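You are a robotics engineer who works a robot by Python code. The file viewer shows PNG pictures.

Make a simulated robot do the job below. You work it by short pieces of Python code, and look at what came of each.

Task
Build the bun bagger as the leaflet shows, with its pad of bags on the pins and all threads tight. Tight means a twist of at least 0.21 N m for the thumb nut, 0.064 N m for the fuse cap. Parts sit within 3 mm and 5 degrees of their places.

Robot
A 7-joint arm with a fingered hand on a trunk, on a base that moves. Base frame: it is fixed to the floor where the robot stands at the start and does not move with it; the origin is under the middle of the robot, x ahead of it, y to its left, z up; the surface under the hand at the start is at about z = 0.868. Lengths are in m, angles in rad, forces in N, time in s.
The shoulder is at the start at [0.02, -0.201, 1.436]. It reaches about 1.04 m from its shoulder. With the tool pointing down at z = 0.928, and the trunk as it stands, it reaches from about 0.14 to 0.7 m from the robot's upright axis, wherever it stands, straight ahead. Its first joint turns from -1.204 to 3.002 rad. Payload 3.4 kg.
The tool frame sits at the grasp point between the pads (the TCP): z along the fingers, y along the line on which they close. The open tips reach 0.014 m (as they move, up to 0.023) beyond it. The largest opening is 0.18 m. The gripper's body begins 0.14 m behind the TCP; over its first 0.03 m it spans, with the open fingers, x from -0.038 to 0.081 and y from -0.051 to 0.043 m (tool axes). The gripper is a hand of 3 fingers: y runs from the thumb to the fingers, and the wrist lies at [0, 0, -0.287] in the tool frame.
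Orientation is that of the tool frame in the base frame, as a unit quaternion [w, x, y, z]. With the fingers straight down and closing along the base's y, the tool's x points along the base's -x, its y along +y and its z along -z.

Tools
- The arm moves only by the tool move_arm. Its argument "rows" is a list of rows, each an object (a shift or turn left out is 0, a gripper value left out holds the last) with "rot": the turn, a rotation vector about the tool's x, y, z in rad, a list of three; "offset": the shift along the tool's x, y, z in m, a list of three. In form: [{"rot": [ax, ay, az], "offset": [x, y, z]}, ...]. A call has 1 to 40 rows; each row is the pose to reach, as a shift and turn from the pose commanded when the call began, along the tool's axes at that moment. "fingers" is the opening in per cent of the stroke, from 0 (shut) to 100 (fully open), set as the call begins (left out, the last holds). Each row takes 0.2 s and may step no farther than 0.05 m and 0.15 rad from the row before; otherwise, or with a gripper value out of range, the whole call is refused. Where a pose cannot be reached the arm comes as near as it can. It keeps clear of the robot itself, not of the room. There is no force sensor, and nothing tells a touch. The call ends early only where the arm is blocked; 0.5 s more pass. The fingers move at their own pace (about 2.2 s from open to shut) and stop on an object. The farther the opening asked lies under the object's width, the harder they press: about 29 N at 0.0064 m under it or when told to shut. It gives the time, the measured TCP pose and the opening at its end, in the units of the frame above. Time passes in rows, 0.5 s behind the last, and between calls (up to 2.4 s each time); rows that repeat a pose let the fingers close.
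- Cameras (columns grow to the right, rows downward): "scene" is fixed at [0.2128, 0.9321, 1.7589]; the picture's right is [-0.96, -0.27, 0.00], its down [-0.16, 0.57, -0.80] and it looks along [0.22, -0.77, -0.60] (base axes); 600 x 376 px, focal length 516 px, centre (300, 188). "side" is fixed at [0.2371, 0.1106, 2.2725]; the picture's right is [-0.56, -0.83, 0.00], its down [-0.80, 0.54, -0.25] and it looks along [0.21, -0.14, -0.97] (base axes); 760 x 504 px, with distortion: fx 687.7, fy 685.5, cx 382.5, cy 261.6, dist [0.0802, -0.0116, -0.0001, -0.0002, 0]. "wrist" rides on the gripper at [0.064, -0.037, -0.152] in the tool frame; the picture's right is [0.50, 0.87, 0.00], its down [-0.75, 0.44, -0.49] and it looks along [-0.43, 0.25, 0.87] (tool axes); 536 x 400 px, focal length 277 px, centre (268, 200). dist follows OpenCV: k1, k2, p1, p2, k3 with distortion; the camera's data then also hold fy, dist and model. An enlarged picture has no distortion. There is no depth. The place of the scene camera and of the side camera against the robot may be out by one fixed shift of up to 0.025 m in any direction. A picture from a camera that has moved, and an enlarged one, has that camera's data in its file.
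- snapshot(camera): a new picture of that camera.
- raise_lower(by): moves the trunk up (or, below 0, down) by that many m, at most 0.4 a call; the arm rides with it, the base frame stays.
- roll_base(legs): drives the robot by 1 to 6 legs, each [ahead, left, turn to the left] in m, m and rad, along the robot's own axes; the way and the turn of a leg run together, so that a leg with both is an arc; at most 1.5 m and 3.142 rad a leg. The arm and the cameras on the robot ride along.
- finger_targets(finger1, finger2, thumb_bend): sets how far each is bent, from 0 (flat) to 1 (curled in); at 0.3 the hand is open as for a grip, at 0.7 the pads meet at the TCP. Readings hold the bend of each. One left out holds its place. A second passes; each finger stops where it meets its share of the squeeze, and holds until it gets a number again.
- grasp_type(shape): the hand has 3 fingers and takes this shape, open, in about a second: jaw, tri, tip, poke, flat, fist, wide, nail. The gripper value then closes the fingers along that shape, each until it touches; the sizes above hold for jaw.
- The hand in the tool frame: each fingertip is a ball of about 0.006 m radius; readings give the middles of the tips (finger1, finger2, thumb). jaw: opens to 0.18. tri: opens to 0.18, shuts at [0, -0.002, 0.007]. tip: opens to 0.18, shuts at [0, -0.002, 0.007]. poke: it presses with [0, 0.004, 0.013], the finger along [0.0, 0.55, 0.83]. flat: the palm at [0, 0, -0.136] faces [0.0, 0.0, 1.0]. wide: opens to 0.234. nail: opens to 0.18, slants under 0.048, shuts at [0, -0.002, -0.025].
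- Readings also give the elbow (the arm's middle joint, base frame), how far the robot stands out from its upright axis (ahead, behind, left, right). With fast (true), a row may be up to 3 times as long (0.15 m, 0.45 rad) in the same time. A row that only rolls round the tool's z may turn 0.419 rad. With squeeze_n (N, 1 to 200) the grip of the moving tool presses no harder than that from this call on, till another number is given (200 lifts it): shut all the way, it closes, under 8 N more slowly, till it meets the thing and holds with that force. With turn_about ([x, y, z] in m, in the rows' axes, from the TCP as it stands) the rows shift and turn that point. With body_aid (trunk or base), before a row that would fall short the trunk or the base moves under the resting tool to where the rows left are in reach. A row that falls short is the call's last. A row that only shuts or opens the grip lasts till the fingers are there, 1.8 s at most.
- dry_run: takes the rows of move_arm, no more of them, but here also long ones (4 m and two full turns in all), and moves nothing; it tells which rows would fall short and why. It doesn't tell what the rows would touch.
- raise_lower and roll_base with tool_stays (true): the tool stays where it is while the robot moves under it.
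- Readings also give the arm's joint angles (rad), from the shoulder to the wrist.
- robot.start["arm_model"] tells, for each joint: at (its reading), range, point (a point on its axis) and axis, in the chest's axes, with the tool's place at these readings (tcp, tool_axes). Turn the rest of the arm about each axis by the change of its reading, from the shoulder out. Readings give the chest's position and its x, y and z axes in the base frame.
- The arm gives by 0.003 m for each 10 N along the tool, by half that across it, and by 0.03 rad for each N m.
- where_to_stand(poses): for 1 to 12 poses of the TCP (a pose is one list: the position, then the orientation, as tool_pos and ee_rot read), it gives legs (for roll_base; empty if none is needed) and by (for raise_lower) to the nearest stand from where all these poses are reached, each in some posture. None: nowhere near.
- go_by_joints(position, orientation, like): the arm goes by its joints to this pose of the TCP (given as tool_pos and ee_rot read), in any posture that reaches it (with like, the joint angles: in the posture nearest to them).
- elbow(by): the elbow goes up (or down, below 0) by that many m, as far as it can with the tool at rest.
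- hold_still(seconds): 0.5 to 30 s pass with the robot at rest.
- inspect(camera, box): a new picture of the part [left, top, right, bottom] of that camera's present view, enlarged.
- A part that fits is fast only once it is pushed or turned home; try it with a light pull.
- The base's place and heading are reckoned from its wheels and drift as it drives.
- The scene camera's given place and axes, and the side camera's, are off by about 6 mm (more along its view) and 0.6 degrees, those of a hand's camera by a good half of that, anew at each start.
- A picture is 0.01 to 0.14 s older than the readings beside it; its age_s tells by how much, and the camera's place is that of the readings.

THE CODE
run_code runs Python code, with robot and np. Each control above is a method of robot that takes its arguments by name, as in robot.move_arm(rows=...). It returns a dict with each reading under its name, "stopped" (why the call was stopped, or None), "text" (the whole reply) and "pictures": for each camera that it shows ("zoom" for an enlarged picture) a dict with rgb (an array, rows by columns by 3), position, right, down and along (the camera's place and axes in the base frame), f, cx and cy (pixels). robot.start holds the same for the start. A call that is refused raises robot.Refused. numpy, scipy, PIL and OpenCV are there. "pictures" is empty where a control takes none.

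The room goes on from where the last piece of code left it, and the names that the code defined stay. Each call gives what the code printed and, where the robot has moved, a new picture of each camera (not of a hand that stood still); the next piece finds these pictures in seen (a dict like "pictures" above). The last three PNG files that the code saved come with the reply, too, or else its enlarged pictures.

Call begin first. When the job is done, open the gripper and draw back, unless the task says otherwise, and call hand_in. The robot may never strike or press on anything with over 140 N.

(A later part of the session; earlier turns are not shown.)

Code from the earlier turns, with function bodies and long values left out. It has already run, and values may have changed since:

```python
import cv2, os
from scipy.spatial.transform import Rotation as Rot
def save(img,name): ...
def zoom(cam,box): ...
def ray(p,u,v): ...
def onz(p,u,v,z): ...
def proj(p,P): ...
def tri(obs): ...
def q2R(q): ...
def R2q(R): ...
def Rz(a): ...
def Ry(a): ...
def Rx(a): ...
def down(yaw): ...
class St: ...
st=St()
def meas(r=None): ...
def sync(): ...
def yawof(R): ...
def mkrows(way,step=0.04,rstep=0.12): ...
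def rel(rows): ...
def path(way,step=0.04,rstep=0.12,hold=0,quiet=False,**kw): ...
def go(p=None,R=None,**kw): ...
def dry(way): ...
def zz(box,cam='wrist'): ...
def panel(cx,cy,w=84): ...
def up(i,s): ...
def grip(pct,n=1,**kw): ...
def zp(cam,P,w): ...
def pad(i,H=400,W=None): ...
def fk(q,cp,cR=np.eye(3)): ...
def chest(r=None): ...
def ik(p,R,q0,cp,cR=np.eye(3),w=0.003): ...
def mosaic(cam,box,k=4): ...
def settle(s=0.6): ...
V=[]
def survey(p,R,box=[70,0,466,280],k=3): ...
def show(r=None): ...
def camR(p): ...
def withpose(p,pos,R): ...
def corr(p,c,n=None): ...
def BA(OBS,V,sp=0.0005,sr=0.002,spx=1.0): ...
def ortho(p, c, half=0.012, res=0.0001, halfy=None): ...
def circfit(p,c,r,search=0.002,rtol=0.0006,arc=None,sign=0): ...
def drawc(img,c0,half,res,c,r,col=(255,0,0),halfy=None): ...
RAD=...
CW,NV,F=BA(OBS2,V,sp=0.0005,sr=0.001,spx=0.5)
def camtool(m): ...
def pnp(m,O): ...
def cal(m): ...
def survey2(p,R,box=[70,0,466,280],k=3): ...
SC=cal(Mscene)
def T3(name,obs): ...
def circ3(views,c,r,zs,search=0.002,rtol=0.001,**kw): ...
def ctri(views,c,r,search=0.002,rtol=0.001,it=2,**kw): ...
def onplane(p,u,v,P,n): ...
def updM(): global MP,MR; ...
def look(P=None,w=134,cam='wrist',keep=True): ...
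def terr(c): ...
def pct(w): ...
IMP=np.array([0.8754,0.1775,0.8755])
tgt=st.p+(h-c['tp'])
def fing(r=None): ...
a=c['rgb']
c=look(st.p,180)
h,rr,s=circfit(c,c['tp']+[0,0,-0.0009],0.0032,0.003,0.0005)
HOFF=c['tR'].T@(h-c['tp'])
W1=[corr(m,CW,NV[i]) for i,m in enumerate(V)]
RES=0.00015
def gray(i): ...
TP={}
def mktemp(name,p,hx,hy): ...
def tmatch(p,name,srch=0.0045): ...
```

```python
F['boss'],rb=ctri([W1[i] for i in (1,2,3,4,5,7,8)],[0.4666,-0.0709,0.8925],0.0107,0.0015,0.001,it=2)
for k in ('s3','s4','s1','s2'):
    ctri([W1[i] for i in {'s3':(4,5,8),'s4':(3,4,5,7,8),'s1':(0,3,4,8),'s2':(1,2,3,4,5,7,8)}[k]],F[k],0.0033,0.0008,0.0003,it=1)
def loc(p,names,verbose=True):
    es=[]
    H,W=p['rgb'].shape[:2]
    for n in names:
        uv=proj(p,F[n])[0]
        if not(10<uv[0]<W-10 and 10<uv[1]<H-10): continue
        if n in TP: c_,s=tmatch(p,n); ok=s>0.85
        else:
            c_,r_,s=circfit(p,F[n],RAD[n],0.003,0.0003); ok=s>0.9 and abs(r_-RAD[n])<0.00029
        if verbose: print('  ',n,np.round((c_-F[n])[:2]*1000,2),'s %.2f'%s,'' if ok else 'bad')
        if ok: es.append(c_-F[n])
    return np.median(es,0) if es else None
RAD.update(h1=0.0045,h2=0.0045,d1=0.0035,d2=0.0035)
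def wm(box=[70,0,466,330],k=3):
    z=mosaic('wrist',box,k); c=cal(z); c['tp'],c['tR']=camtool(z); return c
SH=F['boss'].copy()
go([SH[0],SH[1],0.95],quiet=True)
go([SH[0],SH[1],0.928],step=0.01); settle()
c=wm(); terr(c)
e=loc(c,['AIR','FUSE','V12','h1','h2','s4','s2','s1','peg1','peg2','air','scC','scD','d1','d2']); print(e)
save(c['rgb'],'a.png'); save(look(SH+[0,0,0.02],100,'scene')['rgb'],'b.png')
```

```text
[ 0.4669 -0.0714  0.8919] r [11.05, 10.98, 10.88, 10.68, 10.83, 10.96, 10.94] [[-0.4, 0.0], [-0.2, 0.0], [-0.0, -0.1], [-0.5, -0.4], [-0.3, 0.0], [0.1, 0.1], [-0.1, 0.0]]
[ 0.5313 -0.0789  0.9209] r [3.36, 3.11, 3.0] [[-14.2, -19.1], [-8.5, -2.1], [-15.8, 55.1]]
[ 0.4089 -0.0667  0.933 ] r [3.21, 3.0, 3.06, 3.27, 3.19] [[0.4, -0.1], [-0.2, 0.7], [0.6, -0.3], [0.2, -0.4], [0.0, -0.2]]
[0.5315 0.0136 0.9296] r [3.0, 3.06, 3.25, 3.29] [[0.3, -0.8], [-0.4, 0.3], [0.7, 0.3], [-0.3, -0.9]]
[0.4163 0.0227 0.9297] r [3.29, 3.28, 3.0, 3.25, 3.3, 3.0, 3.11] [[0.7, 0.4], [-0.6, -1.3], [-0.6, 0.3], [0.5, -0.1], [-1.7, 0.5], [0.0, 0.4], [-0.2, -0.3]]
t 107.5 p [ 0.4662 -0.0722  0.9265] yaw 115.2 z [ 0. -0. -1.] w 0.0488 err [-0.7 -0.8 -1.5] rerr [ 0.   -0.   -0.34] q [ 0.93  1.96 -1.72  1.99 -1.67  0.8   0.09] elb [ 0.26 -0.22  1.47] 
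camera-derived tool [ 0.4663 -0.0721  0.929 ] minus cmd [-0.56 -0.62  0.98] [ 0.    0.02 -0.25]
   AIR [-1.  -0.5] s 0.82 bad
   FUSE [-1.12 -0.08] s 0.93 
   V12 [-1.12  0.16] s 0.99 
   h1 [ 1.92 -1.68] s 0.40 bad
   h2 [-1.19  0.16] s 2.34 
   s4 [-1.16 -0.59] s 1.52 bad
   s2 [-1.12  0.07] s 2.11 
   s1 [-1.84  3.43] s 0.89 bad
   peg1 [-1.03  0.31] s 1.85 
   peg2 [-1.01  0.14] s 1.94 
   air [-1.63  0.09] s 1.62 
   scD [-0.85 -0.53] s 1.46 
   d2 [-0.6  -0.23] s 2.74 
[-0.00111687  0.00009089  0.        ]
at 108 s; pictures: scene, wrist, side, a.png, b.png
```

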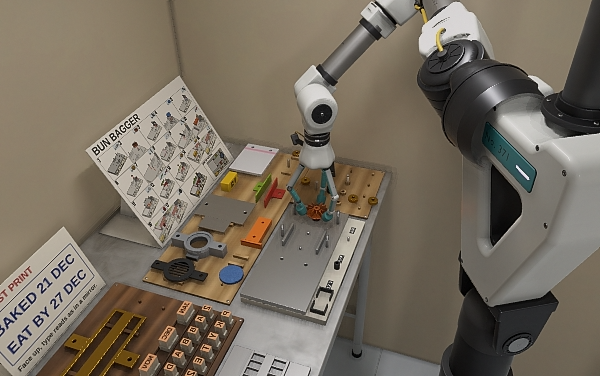

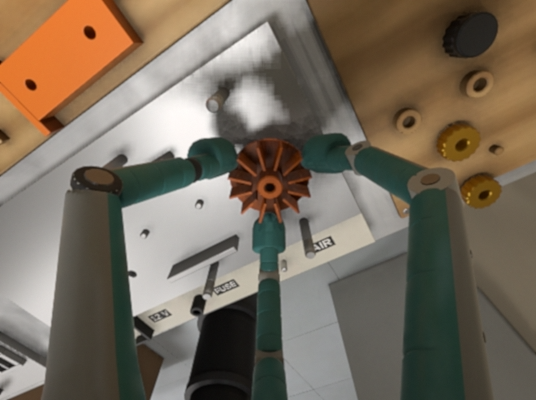

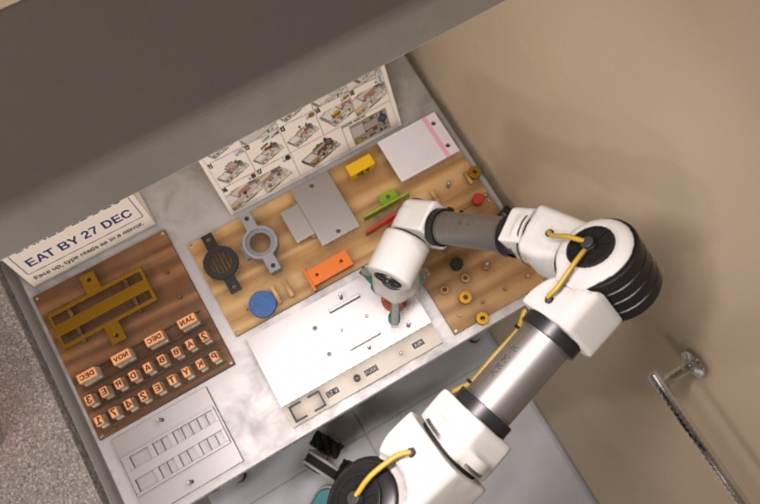

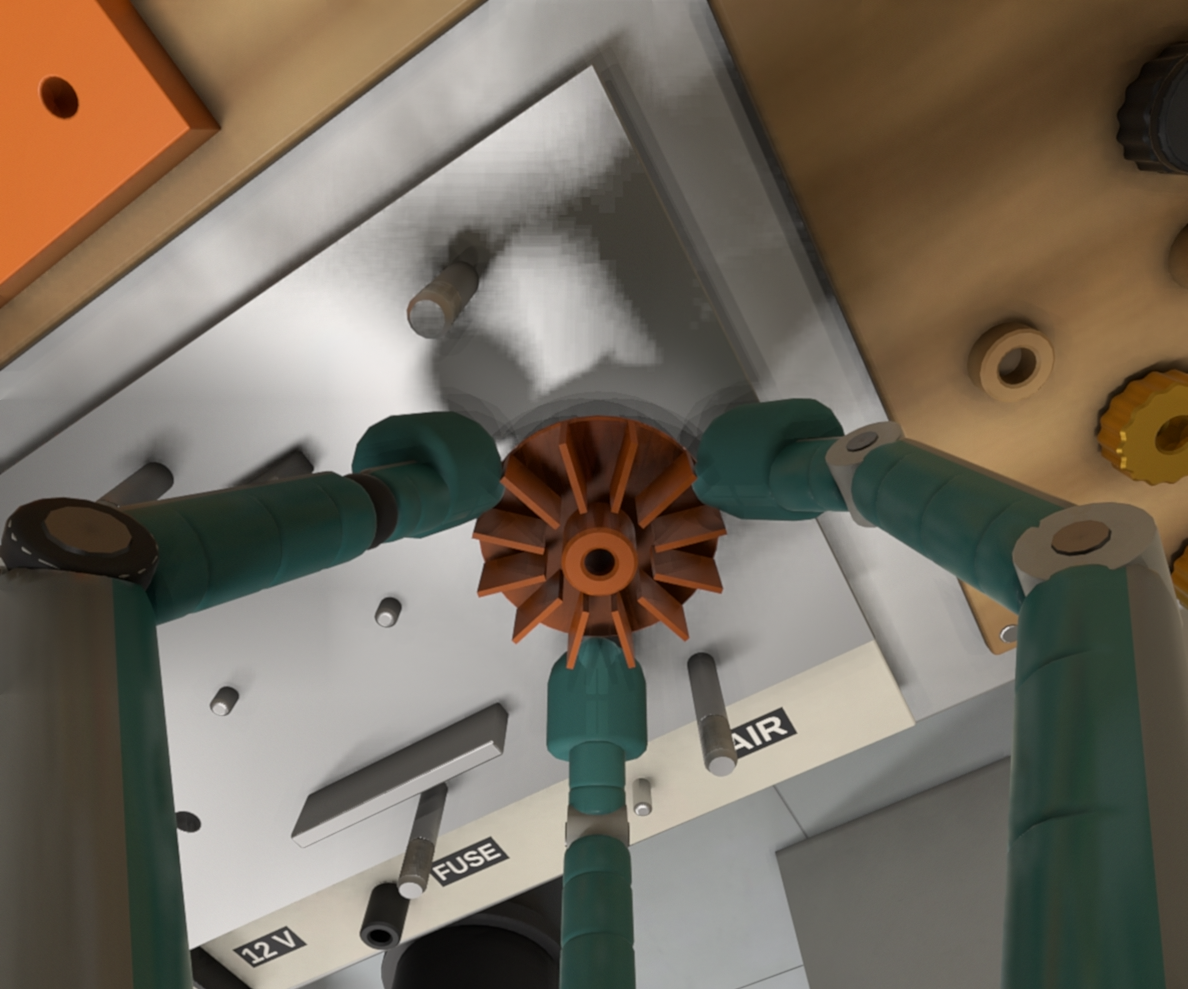

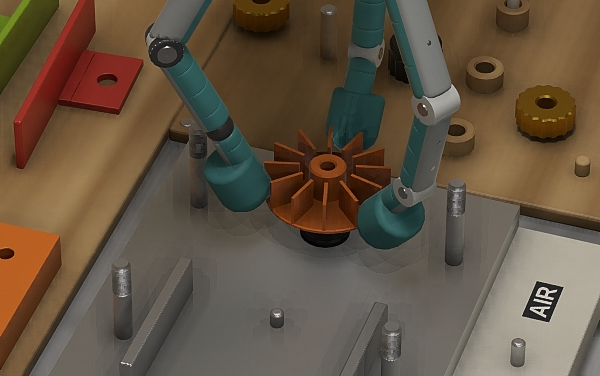

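```python
def shift(p,e): return withpose(p,np.array(p['position'])-e,camR(p))
e=np.array([-0.00105,-0.0001,0])
cw=shift(c,e); cs=look(SH+[0,0,0.02],100,'scene')
hub0=c['tp']-e+c['tR']@HOFF; print(hub0)
hub,_=ctri([cw,cs],hub0,0.0032,0.0015,0.0004)
hub2,_=ctri([cw,cs],hub0,0.0079,0.0015,0.0004)
print('shaft',SH,'diff',np.round((SH-hub)*1000,2),np.round((SH-hub0)*1000,2))
```

```text
[ 0.46664758 -0.07244284  0.92808213]
[ 0.4662 -0.072   0.9269] r [3.15, 3.17] [[0.1, 0.0], [-0.0, 0.0]]
[ 0.4662 -0.072   0.927 ] r [8.02, 8.06] [[-0.0, -0.0], [0.0, -0.0]]
shaft [ 0.4668842  -0.07144092  0.89189892] diff [  0.66   0.61 -35.03] [  0.24   1.   -36.18]
at 108 s; pictures: 285_zoom.png
```

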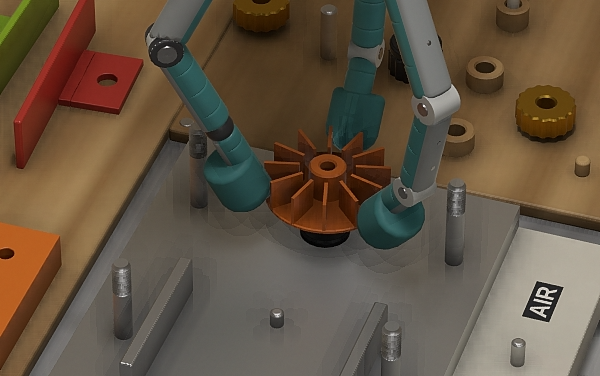

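```python
go(st.p+[0.00065,0.00065,-0.005],step=0.003); settle()
def hubcheck(dz):
    c=wm([130,90,400,290]); e=loc(c,['peg1','peg2','s4','s2','air'],False); cw=shift(c,e); cs=look(SH+[0,0,0.02],100,'scene')
    hub,_=ctri([cw,cs],np.array([SH[0],SH[1],dz]),0.0079,0.0015,0.0004); terr(c); print('e',e*1000,'diff',np.round((SH-hub)*1000,2)); return hub,c,cs
hub,c,cs=hubcheck(0.922)
d=SH-hub; d[2]=0
if np.linalg.norm(d)<0.001:
    go(st.p+d,quiet=True); go(st.p+[0,0,-0.007],step=0.0015); settle()
    hub,c,cs=hubcheck(0.915); fing()
save(np.hstack([pad(c['rgb'],600),pad(cs['rgb'],600)]),'a.png')
```

```text
t 108.9 p [ 0.4665 -0.0709  0.9222] yaw 115.2 z [ 0.002 -0.001 -1.   ] w 0.0489 err [-1.  -0.1 -0.8] rerr [-0.06 -0.1  -0.34] q [ 0.93  1.94 -1.73  1.98 -1.68  0.78  0.09] elb [ 0.26 -0.22  1.47] 
[ 0.4678 -0.0715  0.9219] r [7.94, 8.13] [[0.1, 0.1], [-0.1, 0.0]]
camera-derived tool [ 0.4684 -0.0721  0.9226] minus cmd [ 0.85 -1.32 -0.44] [-0.1  -0.12 -0.26]
e [ 0.08228849 -0.76064141  0.        ] diff [ -0.94   0.03 -29.96]
t 111.3 p [ 0.4652 -0.0712  0.9155] yaw 115.2 z [ 0. -0. -1.] w 0.0491 err [-1.4 -0.4 -0.5] rerr [ 0.   -0.   -0.34] q [ 0.92  1.93 -1.74  1.98 -1.69  0.77  0.1 ] elb [ 0.27 -0.22  1.47] 
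[ 0.4669 -0.0712  0.9154] r [7.91, 8.13] [[0.4, 0.3], [-0.2, 0.1]]
camera-derived tool [ 0.4671 -0.0713  0.915 ] minus cmd [ 0.54 -0.52 -1.01] [-0.04 -0.04 -0.32]
e [ 0.22320423 -0.40740672  0.        ] diff [ -0.04  -0.21 -23.49]
w 0.0491 bend [0.6, 0.59, 0.59] tips [[0.0264, 0.0156, 0.0055], [-0.0269, 0.0143, 0.0074], [0.0001, -0.029, 0.0077]]
at 112 s; pictures: scene, wrist, side, a.png
```

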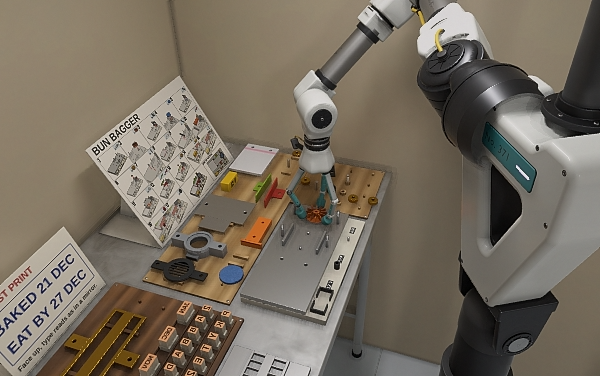

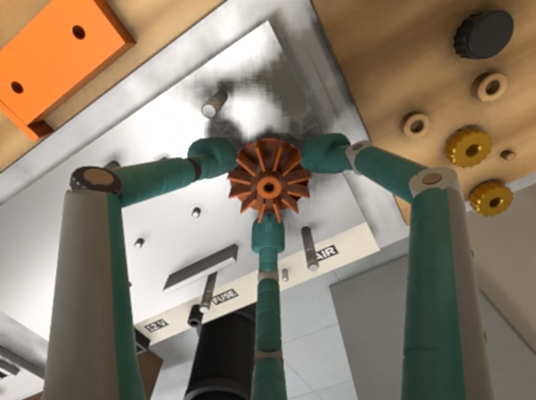

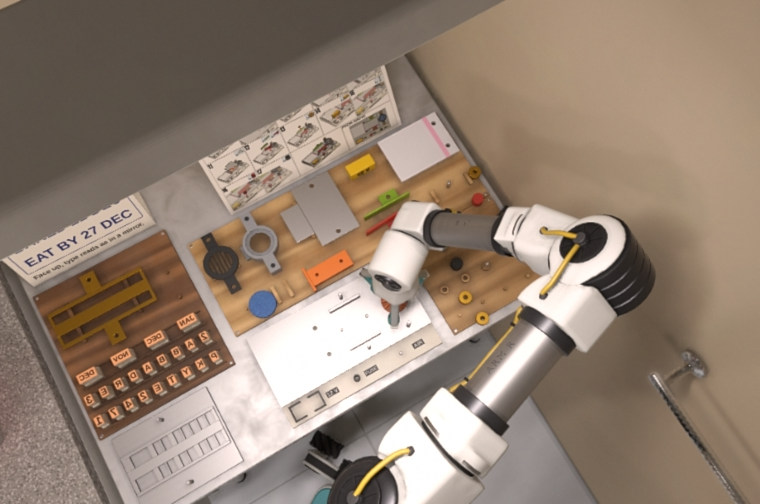

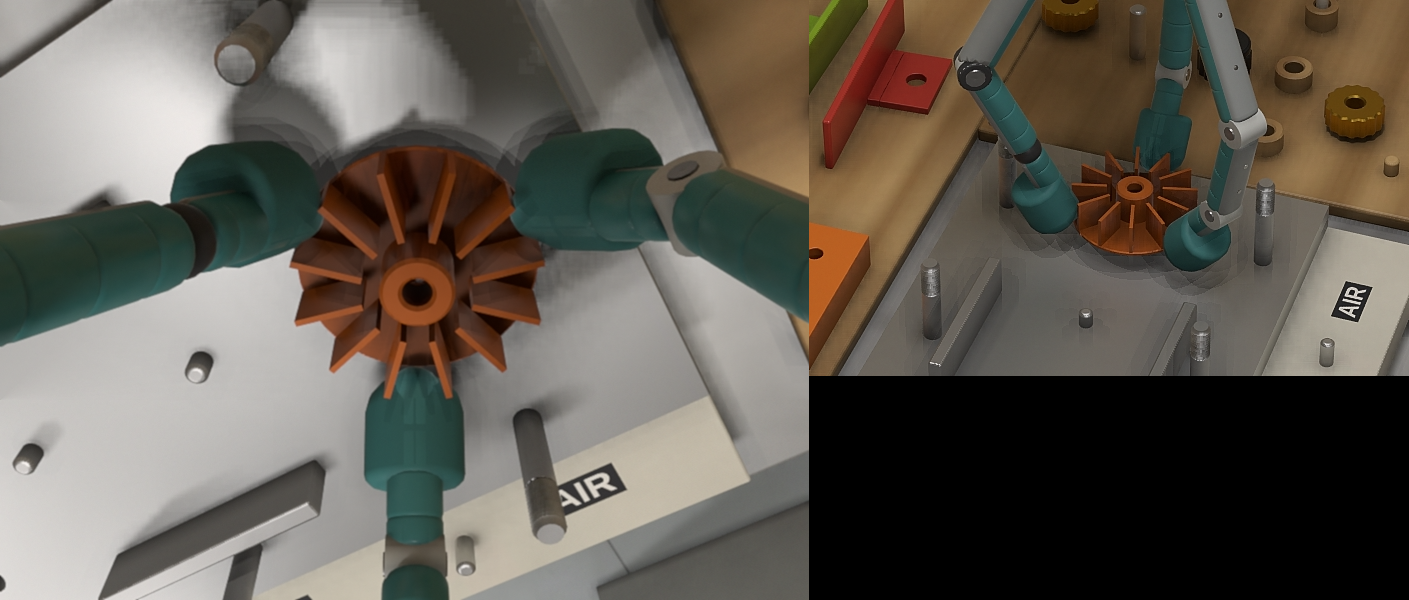

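```python
go(st.p+[0,0,-0.0085],step=0.0015); settle()
hub,c,cs=hubcheck(0.907); fing(); print(c['tR'].T@(hub-c['tp']))
a=c['rgb']
go(st.p+[0,0,-0.002],step=0.001); settle()
hub,c,cs=hubcheck(0.906); fing(); print(c['tR'].T@(hub-c['tp']))
save(np.hstack([pad(c['rgb'],600),pad(cs['rgb'],600)]),'a.png')
```

```text
t 113.1 p [ 0.4662 -0.0708  0.9102] yaw 115.2 z [ 0.002 -0.001 -1.   ] w 0.0494 err [-0.4 -0.   2.7] rerr [-0.06 -0.1  -0.34] q [ 0.92  1.92 -1.75  1.96 -1.7   0.75  0.11] elb [ 0.27 -0.22  1.46] 
[ 0.4672 -0.0715  0.9093] r [7.96, 8.07] [[0.1, 0.0], [-0.0, 0.0]]
camera-derived tool [ 0.4668 -0.0721  0.9094] minus cmd [ 0.24 -1.33  1.86] [ 0.04 -0.12 -0.31]
e [-0.63492575 -0.75241866  0.        ] diff [ -0.3    0.06 -17.41]
w 0.0494 bend [0.6, 0.6, 0.59] tips [[0.0264, 0.0156, 0.0055], [-0.0262, 0.0157, 0.006], [0.0001, -0.029, 0.0077]]
[-0.00038736 -0.0005718   0.00004864]
t 114.4 p [ 0.4654 -0.072   0.91  ] yaw 115.2 z [ 0.002 -0.001 -1.   ] w 0.0499 err [-1.2 -1.2  4.5] rerr [-0.06 -0.1  -0.34] q [ 0.92  1.92 -1.75  1.96 -1.69  0.75  0.11] elb [ 0.28 -0.22  1.46] 
[ 0.4665 -0.0703  0.9069] r [7.53, 7.77] [[-3.7, -2.3], [2.0, -0.7]]
camera-derived tool [ 0.4676 -0.0717  0.909 ] minus cmd [ 0.97 -0.9   3.54] [ 0.05 -0.15 -0.41]
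e [-0.31333042 -0.13167198  0.        ] diff [  0.37  -1.12 -15.01]
w 0.0498 bend [0.6, 0.59, 0.59] tips [[0.0264, 0.0156, 0.0055], [-0.0262, 0.0157, 0.006], [0.0001, -0.029, 0.0077]]
[-0.00165653  0.000404    0.00213767]
at 115 s; pictures: scene, wrist, side, a.png
```

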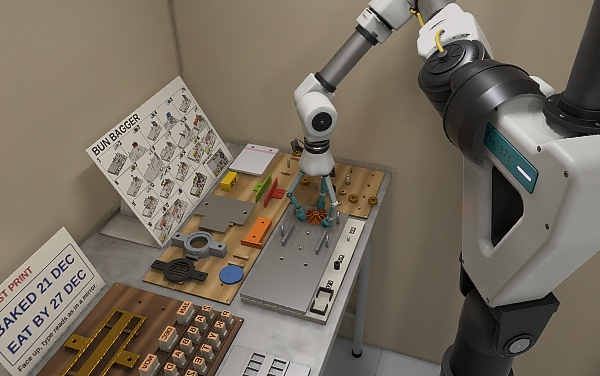

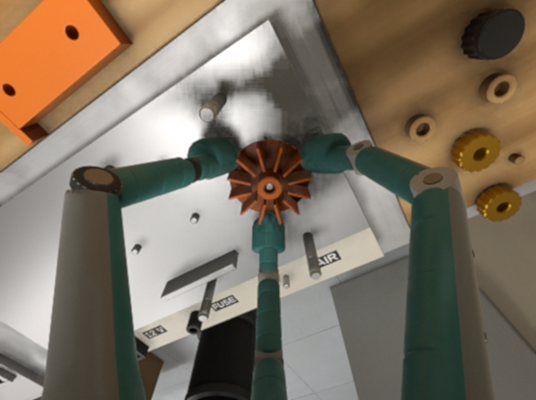

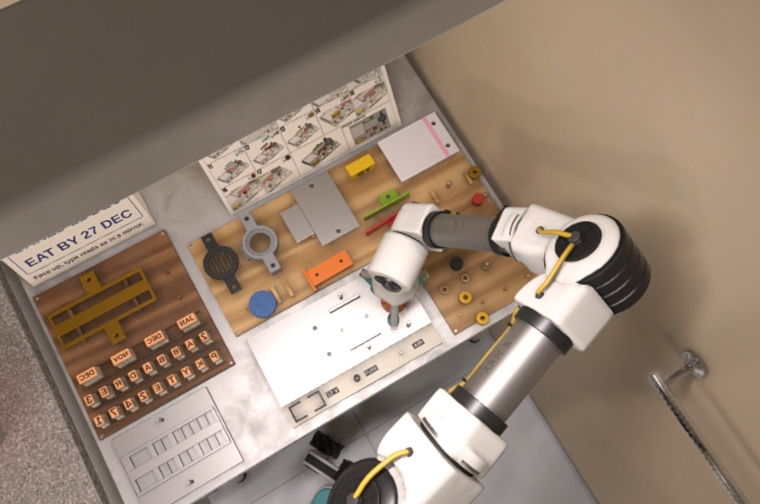

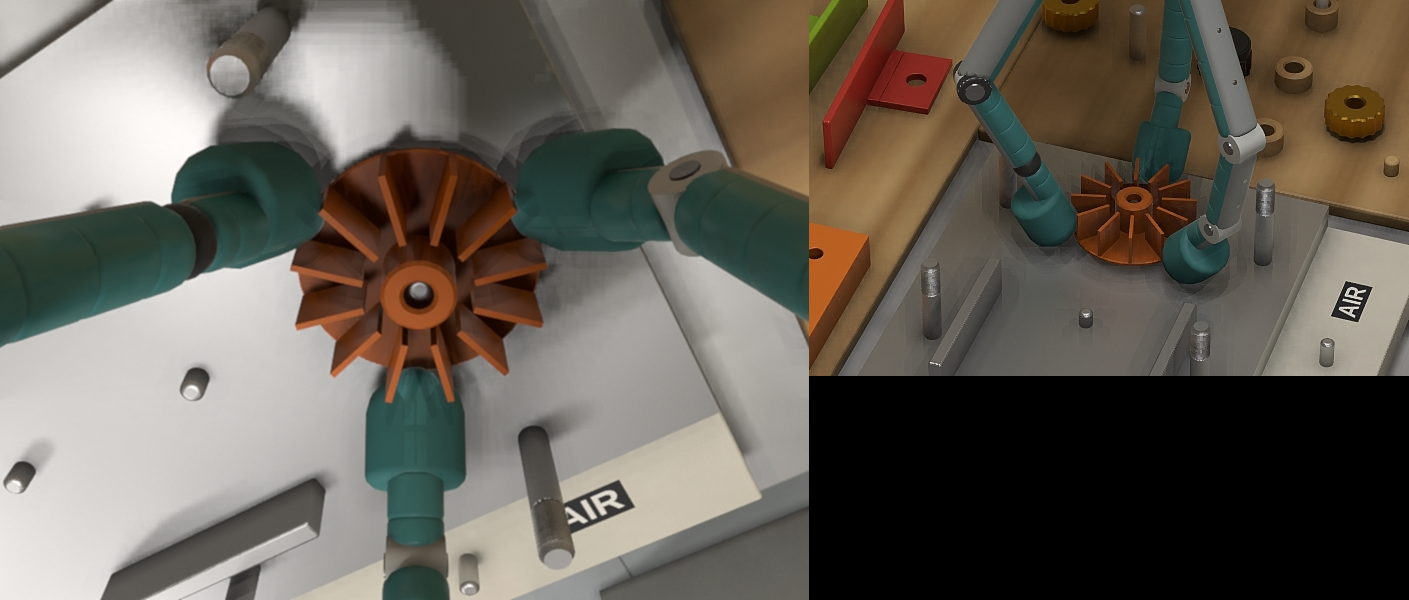

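```python
go(st.p+[0,0,0.003],step=0.0015,quiet=True)
grip(pct(0.064),3); fing()
go(st.p+[0,0,0.05],step=0.015); settle()
c1=wm([130,40,400,290]); e=loc(c1,['peg1','peg2','s4','s2','air','AIR'],False); c1=shift(c1,e)
cs=look(SH+[0,0,0.01],100,'scene')
go(st.p+[0,0,0.01],down(200)); settle()
c2=wm([130,40,400,290]); e=loc(c2,['peg1','peg2','s4','s2','air','AIR','scD','scC'],True); c2=shift(c2,e)
hub,_=ctri([c1,c2,cs],np.array([SH[0],SH[1],0.909]),0.0079,0.0015,0.0004)
save(np.hstack([ortho(p,np.array([SH[0],SH[1],0.892]),0.035,0.00015) for p in (c1,c2,cs)]),'a.png')
```

```text
w 0.0631 bend [0.56, 0.56, 0.56] tips [[0.0322, 0.0184, 0.0067], [-0.0335, 0.0195, 0.0068], [-0.0001, -0.0375, 0.0086]]
t 118.7 p [ 0.4654 -0.072   0.9573] yaw 115.2 z [ 0. -0. -1.] w 0.0631 err [-1.2 -1.2 -1.2] rerr [ 0.   -0.   -0.34] q [ 0.97  2.01 -1.69  2.03 -1.65  0.86  0.06] elb [ 0.24 -0.22  1.48] 
t 122.3 p [ 0.4654 -0.0709  0.9684] yaw 199.8 z [ 0.  0. -1.] w 0.0631 err [-1.2 -0.1 -0.1] rerr [-0.    0.   -0.19] q [ 0.95  2.03 -1.66  2.04 -1.63  0.87 -1.42] elb [ 0.24 -0.22  1.49] 
   peg2 [-0.55 -0.88] s 2.62 
   s4 [-0.65 -0.86] s 1.45 
   air [-2.89 -3.01] s 0.47 bad
   AIR [-0.83 -0.91] s 0.99 
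   scD [-1.03 -1.27] s 1.30 
   scC [2.23 3.94] s 0.89 bad
[ 0.467  -0.0715  0.9096] r [8.01, 8.1, 8.06] [[-0.3, -0.3], [-0.2, 0.6], [-0.2, 0.1]]
at 123 s; pictures: scene, wrist, side, a.png
```

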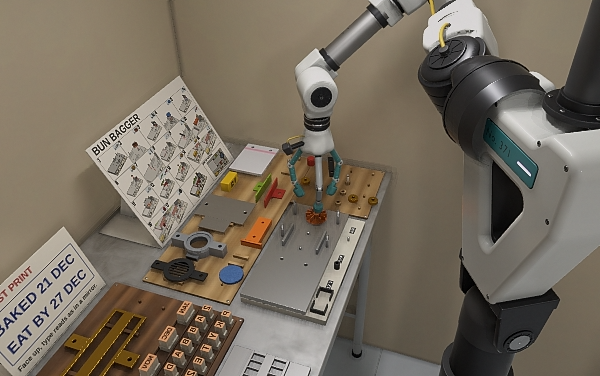

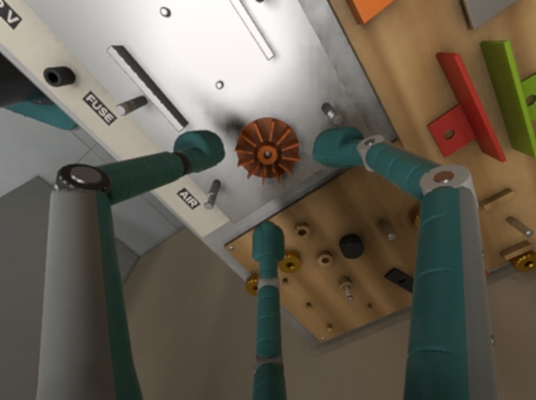

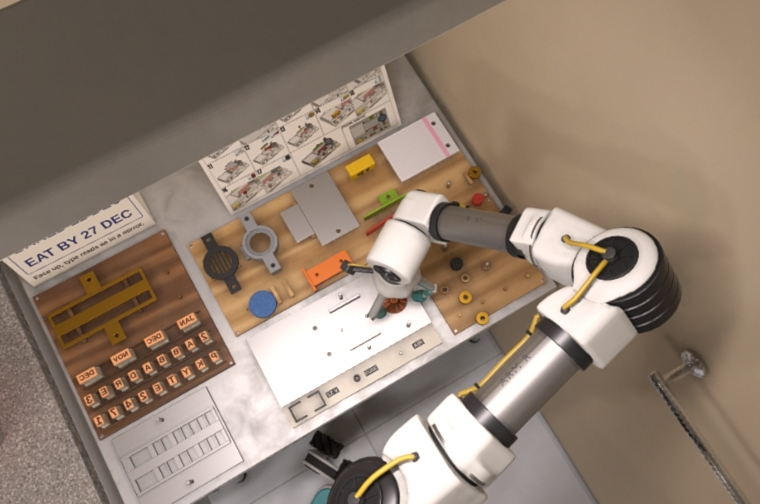

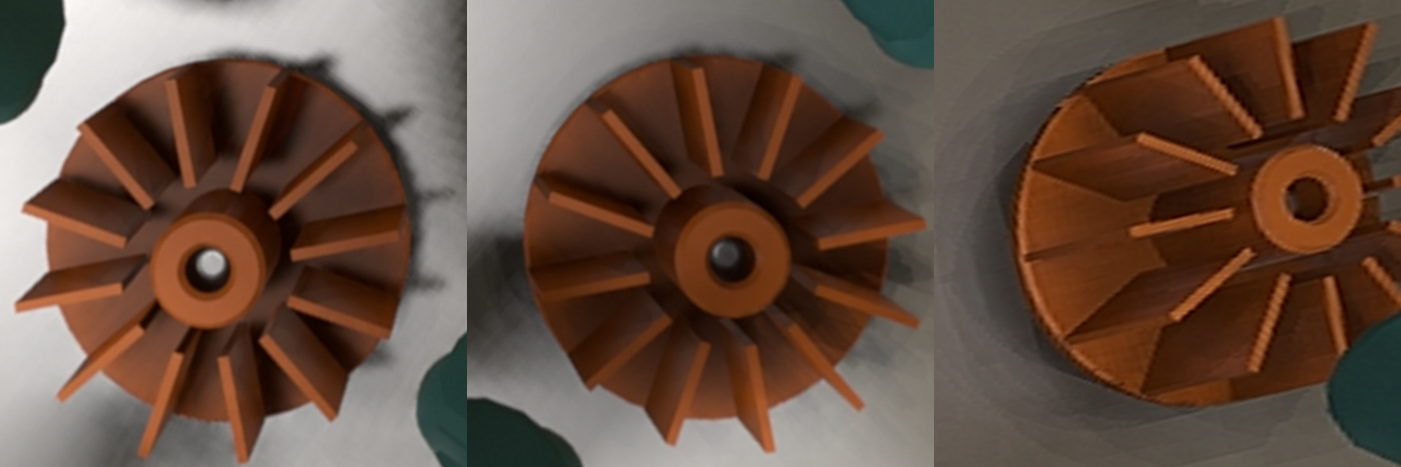

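```python
print(circfit(SC,np.array([SH[0],SH[1],0.894]),0.011,0.002,0.0005,arc=range(200,340,5)))
print(circfit(SC,np.array([SH[0],SH[1],0.8905]),0.011,0.002,0.0005,arc=range(20,160,5)))
o=ortho(SC,np.array([SH[0],SH[1],0.8905]),0.02,0.0001); drawc(o,np.array([SH[0],SH[1],0.8905]),0.02,0.0001,SH,0.011)
o2=ortho(SC,np.array([SH[0],SH[1],0.8945]),0.02,0.0001); drawc(o2,np.array([SH[0],SH[1],0.8905]),0.02,0.0001,SH,0.011)
save(np.hstack([o,o2]),'a.png')
hc=(F['hoN']+F['hoF'])/2; print(hc, np.degrees(np.arctan2(*(F['hoF']-F['hoN'])[[1,0]])))
print(np.degrees(np.arctan2(*(F['s1']-F['s2'])[[1,0]])), np.degrees(np.arctan2(*(SH-F['s4'])[[1,0]])), np.linalg.norm((SH-F['s4'])[:2]),np.degrees(np.arctan2(*(F['V12']-F['AIR'])[[1,0]]))-90)
```

```text
(array([ 0.46676249, -0.07053936,  0.894     ]), np.float64(0.010822447925055117), np.float64(1.8263912200927734))
(array([ 0.46712222, -0.07249977,  0.8905    ]), np.float64(0.011024882944525494), np.float64(2.8166022300720215))
[0.72370511 0.08757705 0.89467232] -3.8938983147957726
-4.560463217060362 -4.834468799517723 0.058050422486325616 -4.5754268528297075
at 123 s; pictures: a.png
```

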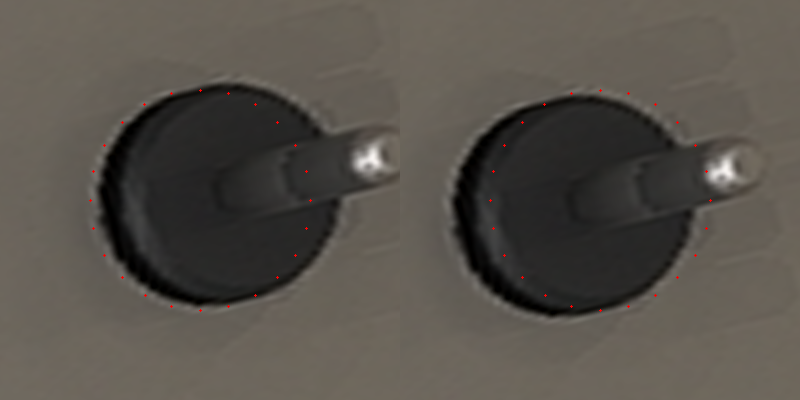

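```python
PY=-4.6; UU=Rz(PY)@np.array([1,0,0.]); VV=Rz(PY)@np.array([0,1,0.]); ZZ=np.array([0,0,1.])
def PL(u,v,z): q=SH+u*UU+v*VV; q[2]=z; return q
def toPL(P): d=np.array(P)-SH; return np.array([d@UU,d@VV,P[2]])
for k in ['s1','s2','s4','h1','h2','peg1','peg2','fuse','air']: print(k,np.round(toPL(F[k]),4))
F['s3']=PL(0.058,0,0.933)
def two(p,A,B,r,search=0.003,verbose=True,**kw):
    a,ra,sa=circfit(p,np.array(A,float),r,search,0.0005,**kw); b,rb,sb=circfit(p,np.array(B,float),r,search,0.0005,**kw)
    d=a-b; yaw=np.degrees(np.arctan2(d[1],d[0]))
    if verbose: print('holes',np.round(a,4),np.round(b,4),'r %.2f %.2f s %.2f %.2f'%(ra*1e3,rb*1e3,sa,sb),'len %.4f yaw %.2f'%(np.linalg.norm(d),yaw),'mid',np.round((a+b)/2,4))
    return a,b,(a+b)/2,yaw
go([0.55,0.0,0.99],down(150),quiet=True,fingers=pct(0.084))
go([hc[0],hc[1],0.96],down(116.1),quiet=True)
go([hc[0],hc[1],0.925],step=0.02); settle()
c=wm([110,20,430,290]); terr(c)
a,b,m,yw=two(c,[*F['hoF'][:2],0.8945],[*F['hoN'][:2],0.8945],0.0048)
print(circfit(c,np.array([*hc[:2],0.8945]),0.0295,0.003,0.001))
save(np.hstack([pad(c['rgb'],820),pad(look(hc+[0,0,0.01],130,'scene')['rgb'],820)]),'a.png')
```

```text
s1 [0.0576 0.0898 0.9293]
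s2 [-0.058   0.0898  0.9297]
s4 [-0.058   0.0002  0.9333]
h1 [0.0295 0.1647 0.8905]
h2 [-0.0303  0.1646  0.8906]
peg1 [-0.0004  0.1198  0.8969]
peg2 [-0.0003  0.063   0.8967]
fuse [-0.0981  0.1396  0.8959]
air [-0.0979  0.0399  0.8897]
t 127.5 p [0.7232 0.0871 0.9242] yaw 116.0 z [ 0. -0. -1.] w 0.0842 err [-0.5 -0.5 -0.8] rerr [ 0.   -0.   -0.11] q [ 1.07  1.28 -1.43  1.37 -1.66  1.21  0.11] elb [ 0.46 -0.11  1.34] 
camera-derived tool [0.7251 0.086  0.924 ] minus cmd [ 1.39 -1.61 -1.02] [-0.19 -0.13 -0.13]
holes [0.781  0.083  0.8945] [0.666  0.0907 0.8945] r 4.86 4.70 s 1.55 2.67 len 0.1153 yaw -3.81 mid [0.7235 0.0868 0.8945]
(array([0.72411067, 0.08628116, 0.8945    ]), np.float64(0.02939786172085692), np.float64(1.4568854570388794))
at 128 s; pictures: scene, wrist, side, a.png
```

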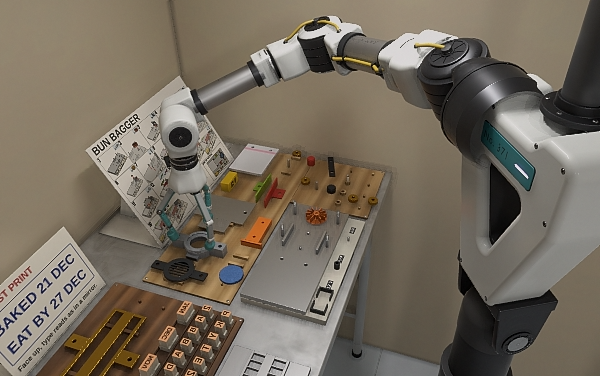

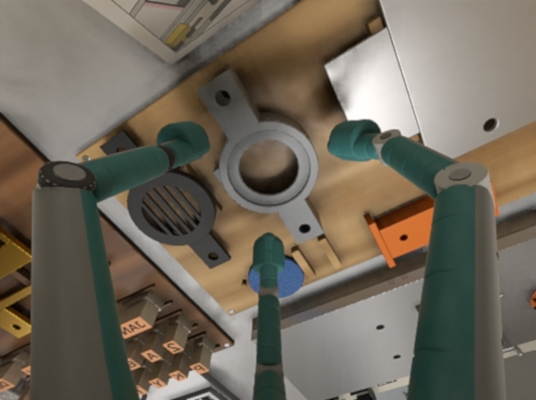

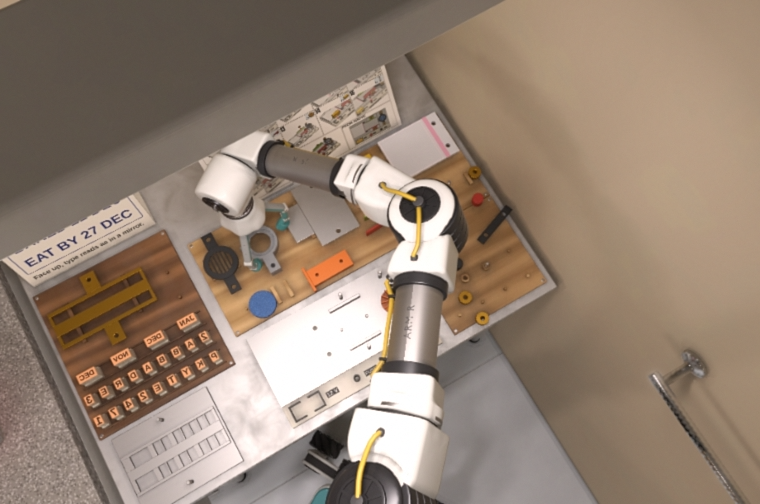

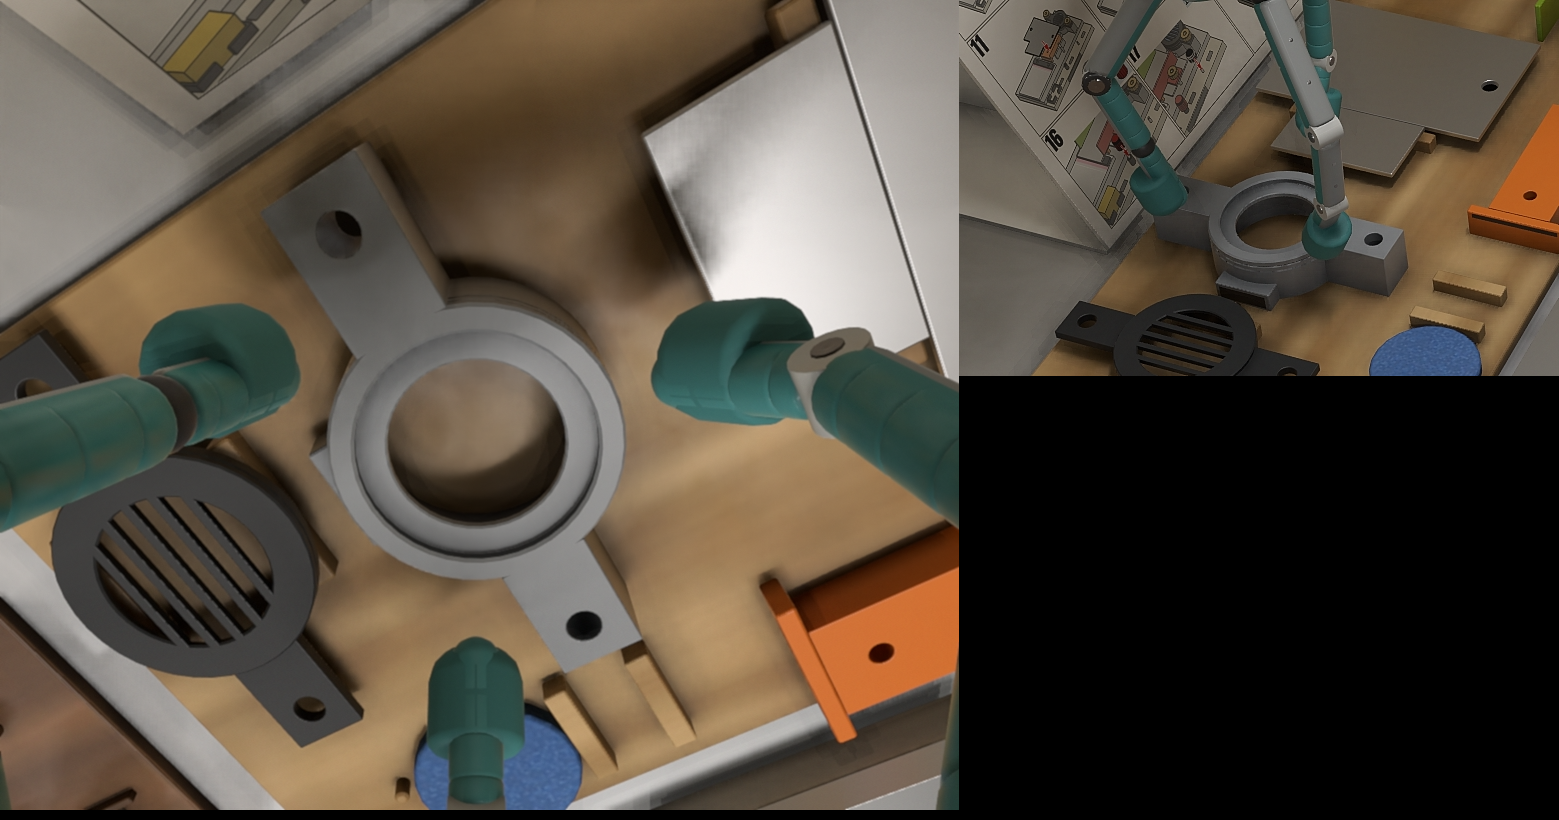

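```python
def two(p,A,B,r,L=None,search=0.003,verbose=True,**kw):
    a,ra,sa=circfit(p,np.array(A,float),r,search,0.0005,**kw); b,rb,sb=circfit(p,np.array(B,float),r,search,0.0005,**kw)
    l=np.linalg.norm(a-b)
    if L: o=np.array(p['position']); a=o+(a-o)*L/l; b=o+(b-o)*L/l
    d=a-b; yaw=np.degrees(np.arctan2(d[1],d[0]))
    if verbose: print('holes',np.round(a,4),np.round(b,4),'r %.2f %.2f s %.2f %.2f'%(ra*1e3,rb*1e3,sa,sb),'len %.4f yaw %.2f'%(l,yaw),'mid',np.round((a+b)/2,4))
    return a,b,(a+b)/2,yaw
a,b,m,yw=two(c,a,b,0.0048,0.116)
t=st.p+(m-c['tp']); t[2]=0.893
go([t[0],t[1],0.91],down(120+yw),step=0.01,quiet=True); go(t,step=0.006); settle()
grip(0,1,squeeze_n=14); settle(0.8); fing()
c=wm([110,20,430,290]); terr(c); a,b,m,yw=two(c,a,b,0.0048,0.116); print(m-c['tp'])
go(st.p+[0,0,0.025],step=0.006); settle(); fing()
c=wm([110,20,430,290]); terr(c); a,b,m,yw=two(c,a+[0,0,0.025],b+[0,0,0.025],0.0048,0.116); print(m-c['tp'])
HA,HB=c['tR'].T@(a-c['tp']),c['tR'].T@(b-c['tp'])
save(np.hstack([pad(c['rgb'],820),pad(look(st.p,130,'scene')['rgb'],820)]),'a.png')
```

```text
holes [0.781  0.0832 0.8935] [0.6653 0.0909 0.8935] r 4.86 4.70 s 1.55 2.67 len 0.1153 yaw -3.81 mid [0.7231 0.0871 0.8935]
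t 129.9 p [0.7224 0.0887 0.8922] yaw 116.0 z [ 0. -0. -1.] w 0.0842 err [ 0.7  0.  -0.8] rerr [-0.   0.  -0.2] q [ 1.02  1.24 -1.44  1.32 -1.66  1.15  0.1 ] elb [ 0.46 -0.1   1.33] 
w 0.0656 bend [0.55, 0.55, 0.55] tips [[0.0352, 0.0201, 0.0064], [-0.0342, 0.0196, 0.0069], [-0.0003, -0.0365, 0.0062]]
camera-derived tool [0.7229 0.0886 0.8924] minus cmd [ 1.16 -0.14 -0.6 ] [-0.21 -0.   -0.27]
holes [0.7793 0.0834 0.8943] [0.6636 0.0921 0.8943] r 4.92 4.78 s 1.43 2.57 len 0.1166 yaw -4.30 mid [0.7214 0.0877 0.8943]
[-0.00145122 -0.00082708  0.0018711 ]
t 134.6 p [0.7214 0.0873 0.9173] yaw 116.0 z [ 0. -0. -1.] w 0.0656 err [-0.3 -1.4 -0.7] rerr [-0.   0.  -0.2] q [ 1.05  1.28 -1.42  1.37 -1.66  1.2   0.12] elb [ 0.46 -0.11  1.34] 
w 0.0656 bend [0.55, 0.55, 0.56] tips [[0.0352, 0.0201, 0.0064], [-0.0342, 0.0196, 0.0069], [-0.0003, -0.0365, 0.0062]]
camera-derived tool [0.7218 0.0876 0.9181] minus cmd [ 0.08 -1.08  0.14] [-0.1  -0.05 -0.14]
holes [0.7781 0.0827 0.9199] [0.6624 0.0906 0.9199] r 4.96 4.75 s 0.92 2.63 len 0.1165 yaw -3.90 mid [0.7203 0.0866 0.9199]
[-0.00153355 -0.00096521  0.00174296]
at 135 s; pictures: scene, wrist, side, a.png
```

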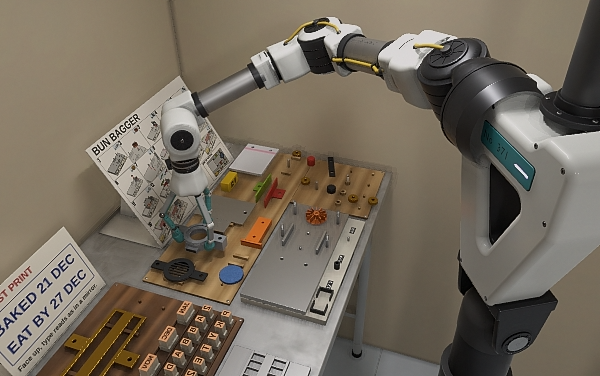

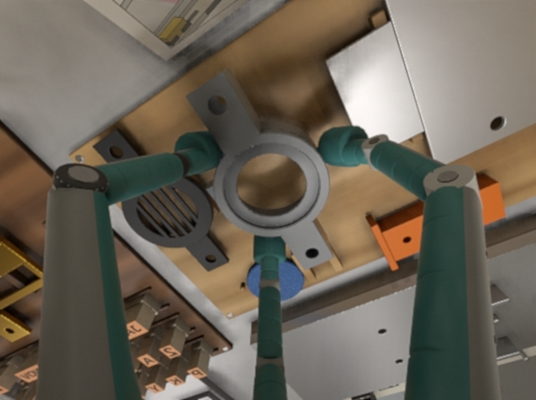

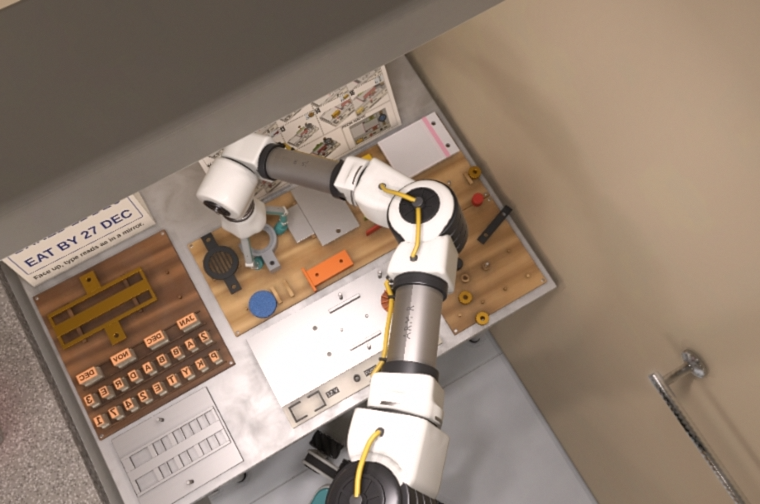

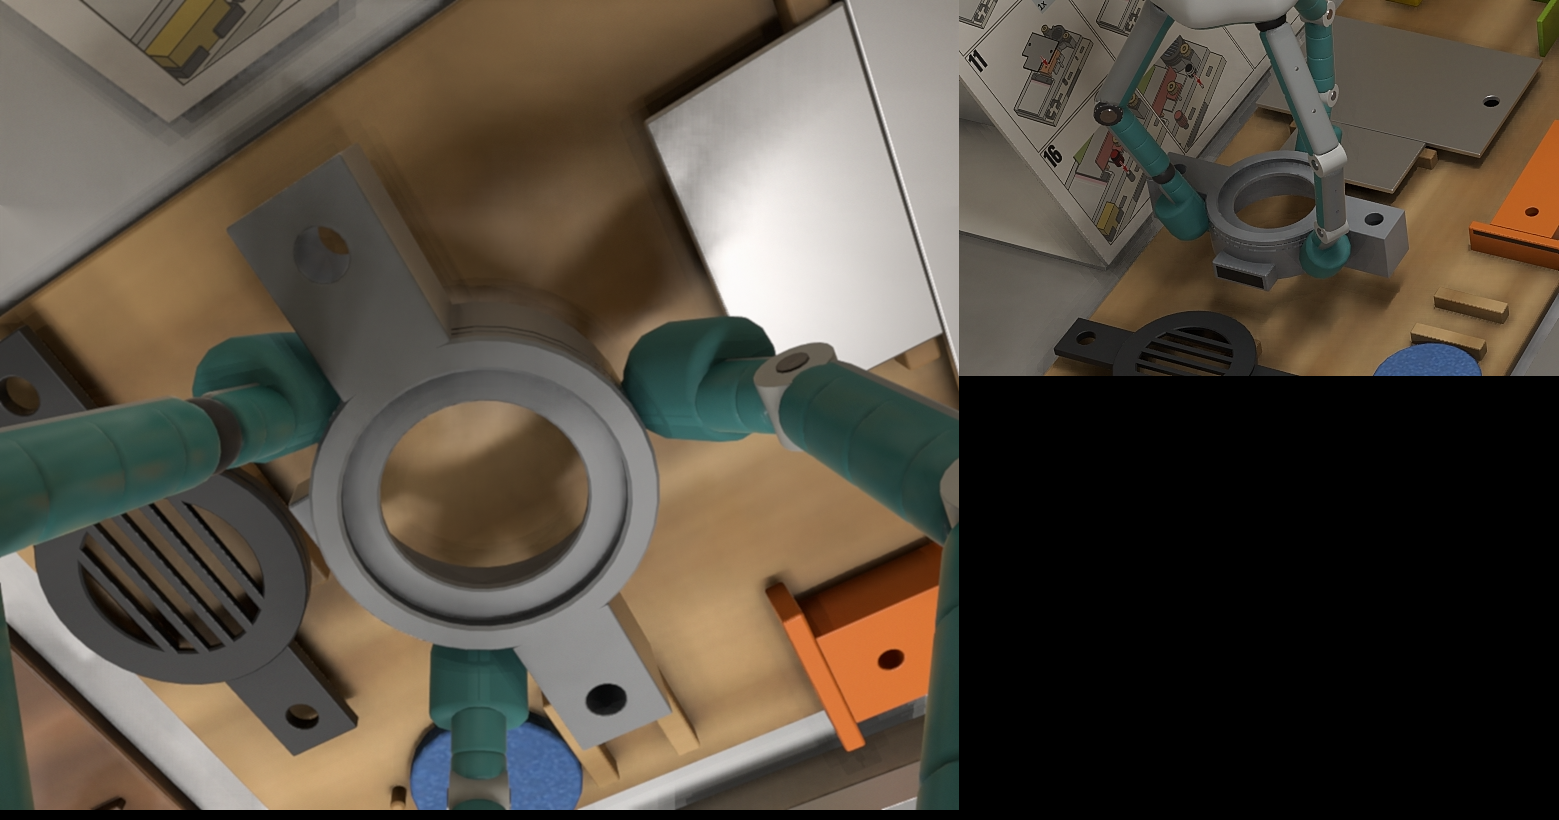

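```python
def inhand(c,v): return c['tp']+c['tR']@v
LOCN=['AIR','FUSE','V12','h1','h2','s4','s2','s1','peg1','peg2','air','scC','scD','d1','d2']
def wloc(box=[70,0,466,330],names=None,verbose=False,k=3):
    c=wm(box,k); e=loc(c,names or LOCN,verbose)
    if e is None: print('NO LOC'); e=np.zeros(3)
    cw=shift(c,e); cw['tp']=c['tp']-e; cw['e']=e
    print('e',np.round(e[:2]*1000,2),'true tool - cmd',np.round((cw['tp']-st.p)*1000,2),np.round(np.degrees(Rot.from_matrix(c['tR']@st.R.T).as_rotvec()),2))
    return cw
def nudge(d,dyaw=0,about=None,**kw):
    d=np.array(d,float); Rn=Rz(dyaw); p=st.p+d
    if about is not None: p=p+(Rn@(-np.array(about))+np.array(about))
    return go(p,Rn@st.R,**kw)
go([0.72,0.087,0.99],step=0.025,quiet=True)
Rp=down(120+PY-0.1); off=Rp@((HA+HB)/2)
go([SH[0]-off[0],SH[1]-off[1],0.99],Rp,step=0.03,quiet=True)
go([SH[0]-off[0],SH[1]-off[1],0.966],step=0.008); settle(1)
c=wloc(verbose=True)
a,b,m,yw=two(c,inhand(c,HA),inhand(c,HB),0.0048,0.116,search=0.0015); print('need',np.round((SH-m)*1000,2),PY-yw)
cs=look(m-[0,0,0.02],100,'scene'); ctri([c,cs],b,0.0048,0.0015,0.0004); ctri([c,cs],m,0.0295,0.0015,0.0004)
save(c['rgb'],'a.png'); save(cs['rgb'],'b.png')
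```

```text
t 140.8 p [ 0.4681 -0.0705  0.9659] yaw 115.3 z [ 0.003 -0.002 -1.   ] w 0.0655 err [-0.3 -0.  -0.1] rerr [-0.12 -0.19  0.02] q [ 0.98  2.02 -1.68  2.04 -1.65  0.88  0.06] elb [ 0.24 -0.22  1.49] 
   AIR [-0.28  0.84] s 0.57 bad
   FUSE [-0.31  0.98] s 0.98 
   V12 [-0.3   1.07] s 1.00 
   h1 [-0.84  1.18] s 0.87 bad
   h2 [-0.43  1.31] s 2.82 
   s4 [-3.29 -3.35] s 0.54 bad
   s2 [-0.54  0.84] s 1.54 
   s1 [-0.32  1.2 ] s 1.08 bad
   peg1 [-0.5   1.35] s 1.96 
   peg2 [0.68 2.2 ] s 1.49 bad
   air [ 1.61 -1.85] s 1.39 bad
   scD [-0.28  0.97] s 1.50 
   d2 [-0.26  1.04] s 2.73 
e [-0.31  1.04] true tool - cmd [ 0.63 -1.23  0.54] [-0.13 -0.3   0.12]
holes [ 0.5252 -0.0775  0.9683] [ 0.4096 -0.0681  0.9678] r 5.00 4.69 s 1.55 2.67 len 0.1158 yaw -4.64 mid [ 0.4674 -0.0728  0.9681]
need [ -0.55   1.32 -76.17] 0.04382307571384825
[ 0.4102 -0.0682  0.9684] r [4.68, 4.79] [[-0.3, -0.2], [0.2, -0.1]]
[ 0.468  -0.073   0.9684] r [29.28, 29.4] [[-0.3, -0.2], [0.2, -0.1]]
at 142 s; pictures: scene, wrist, side, a.png, b.png
```

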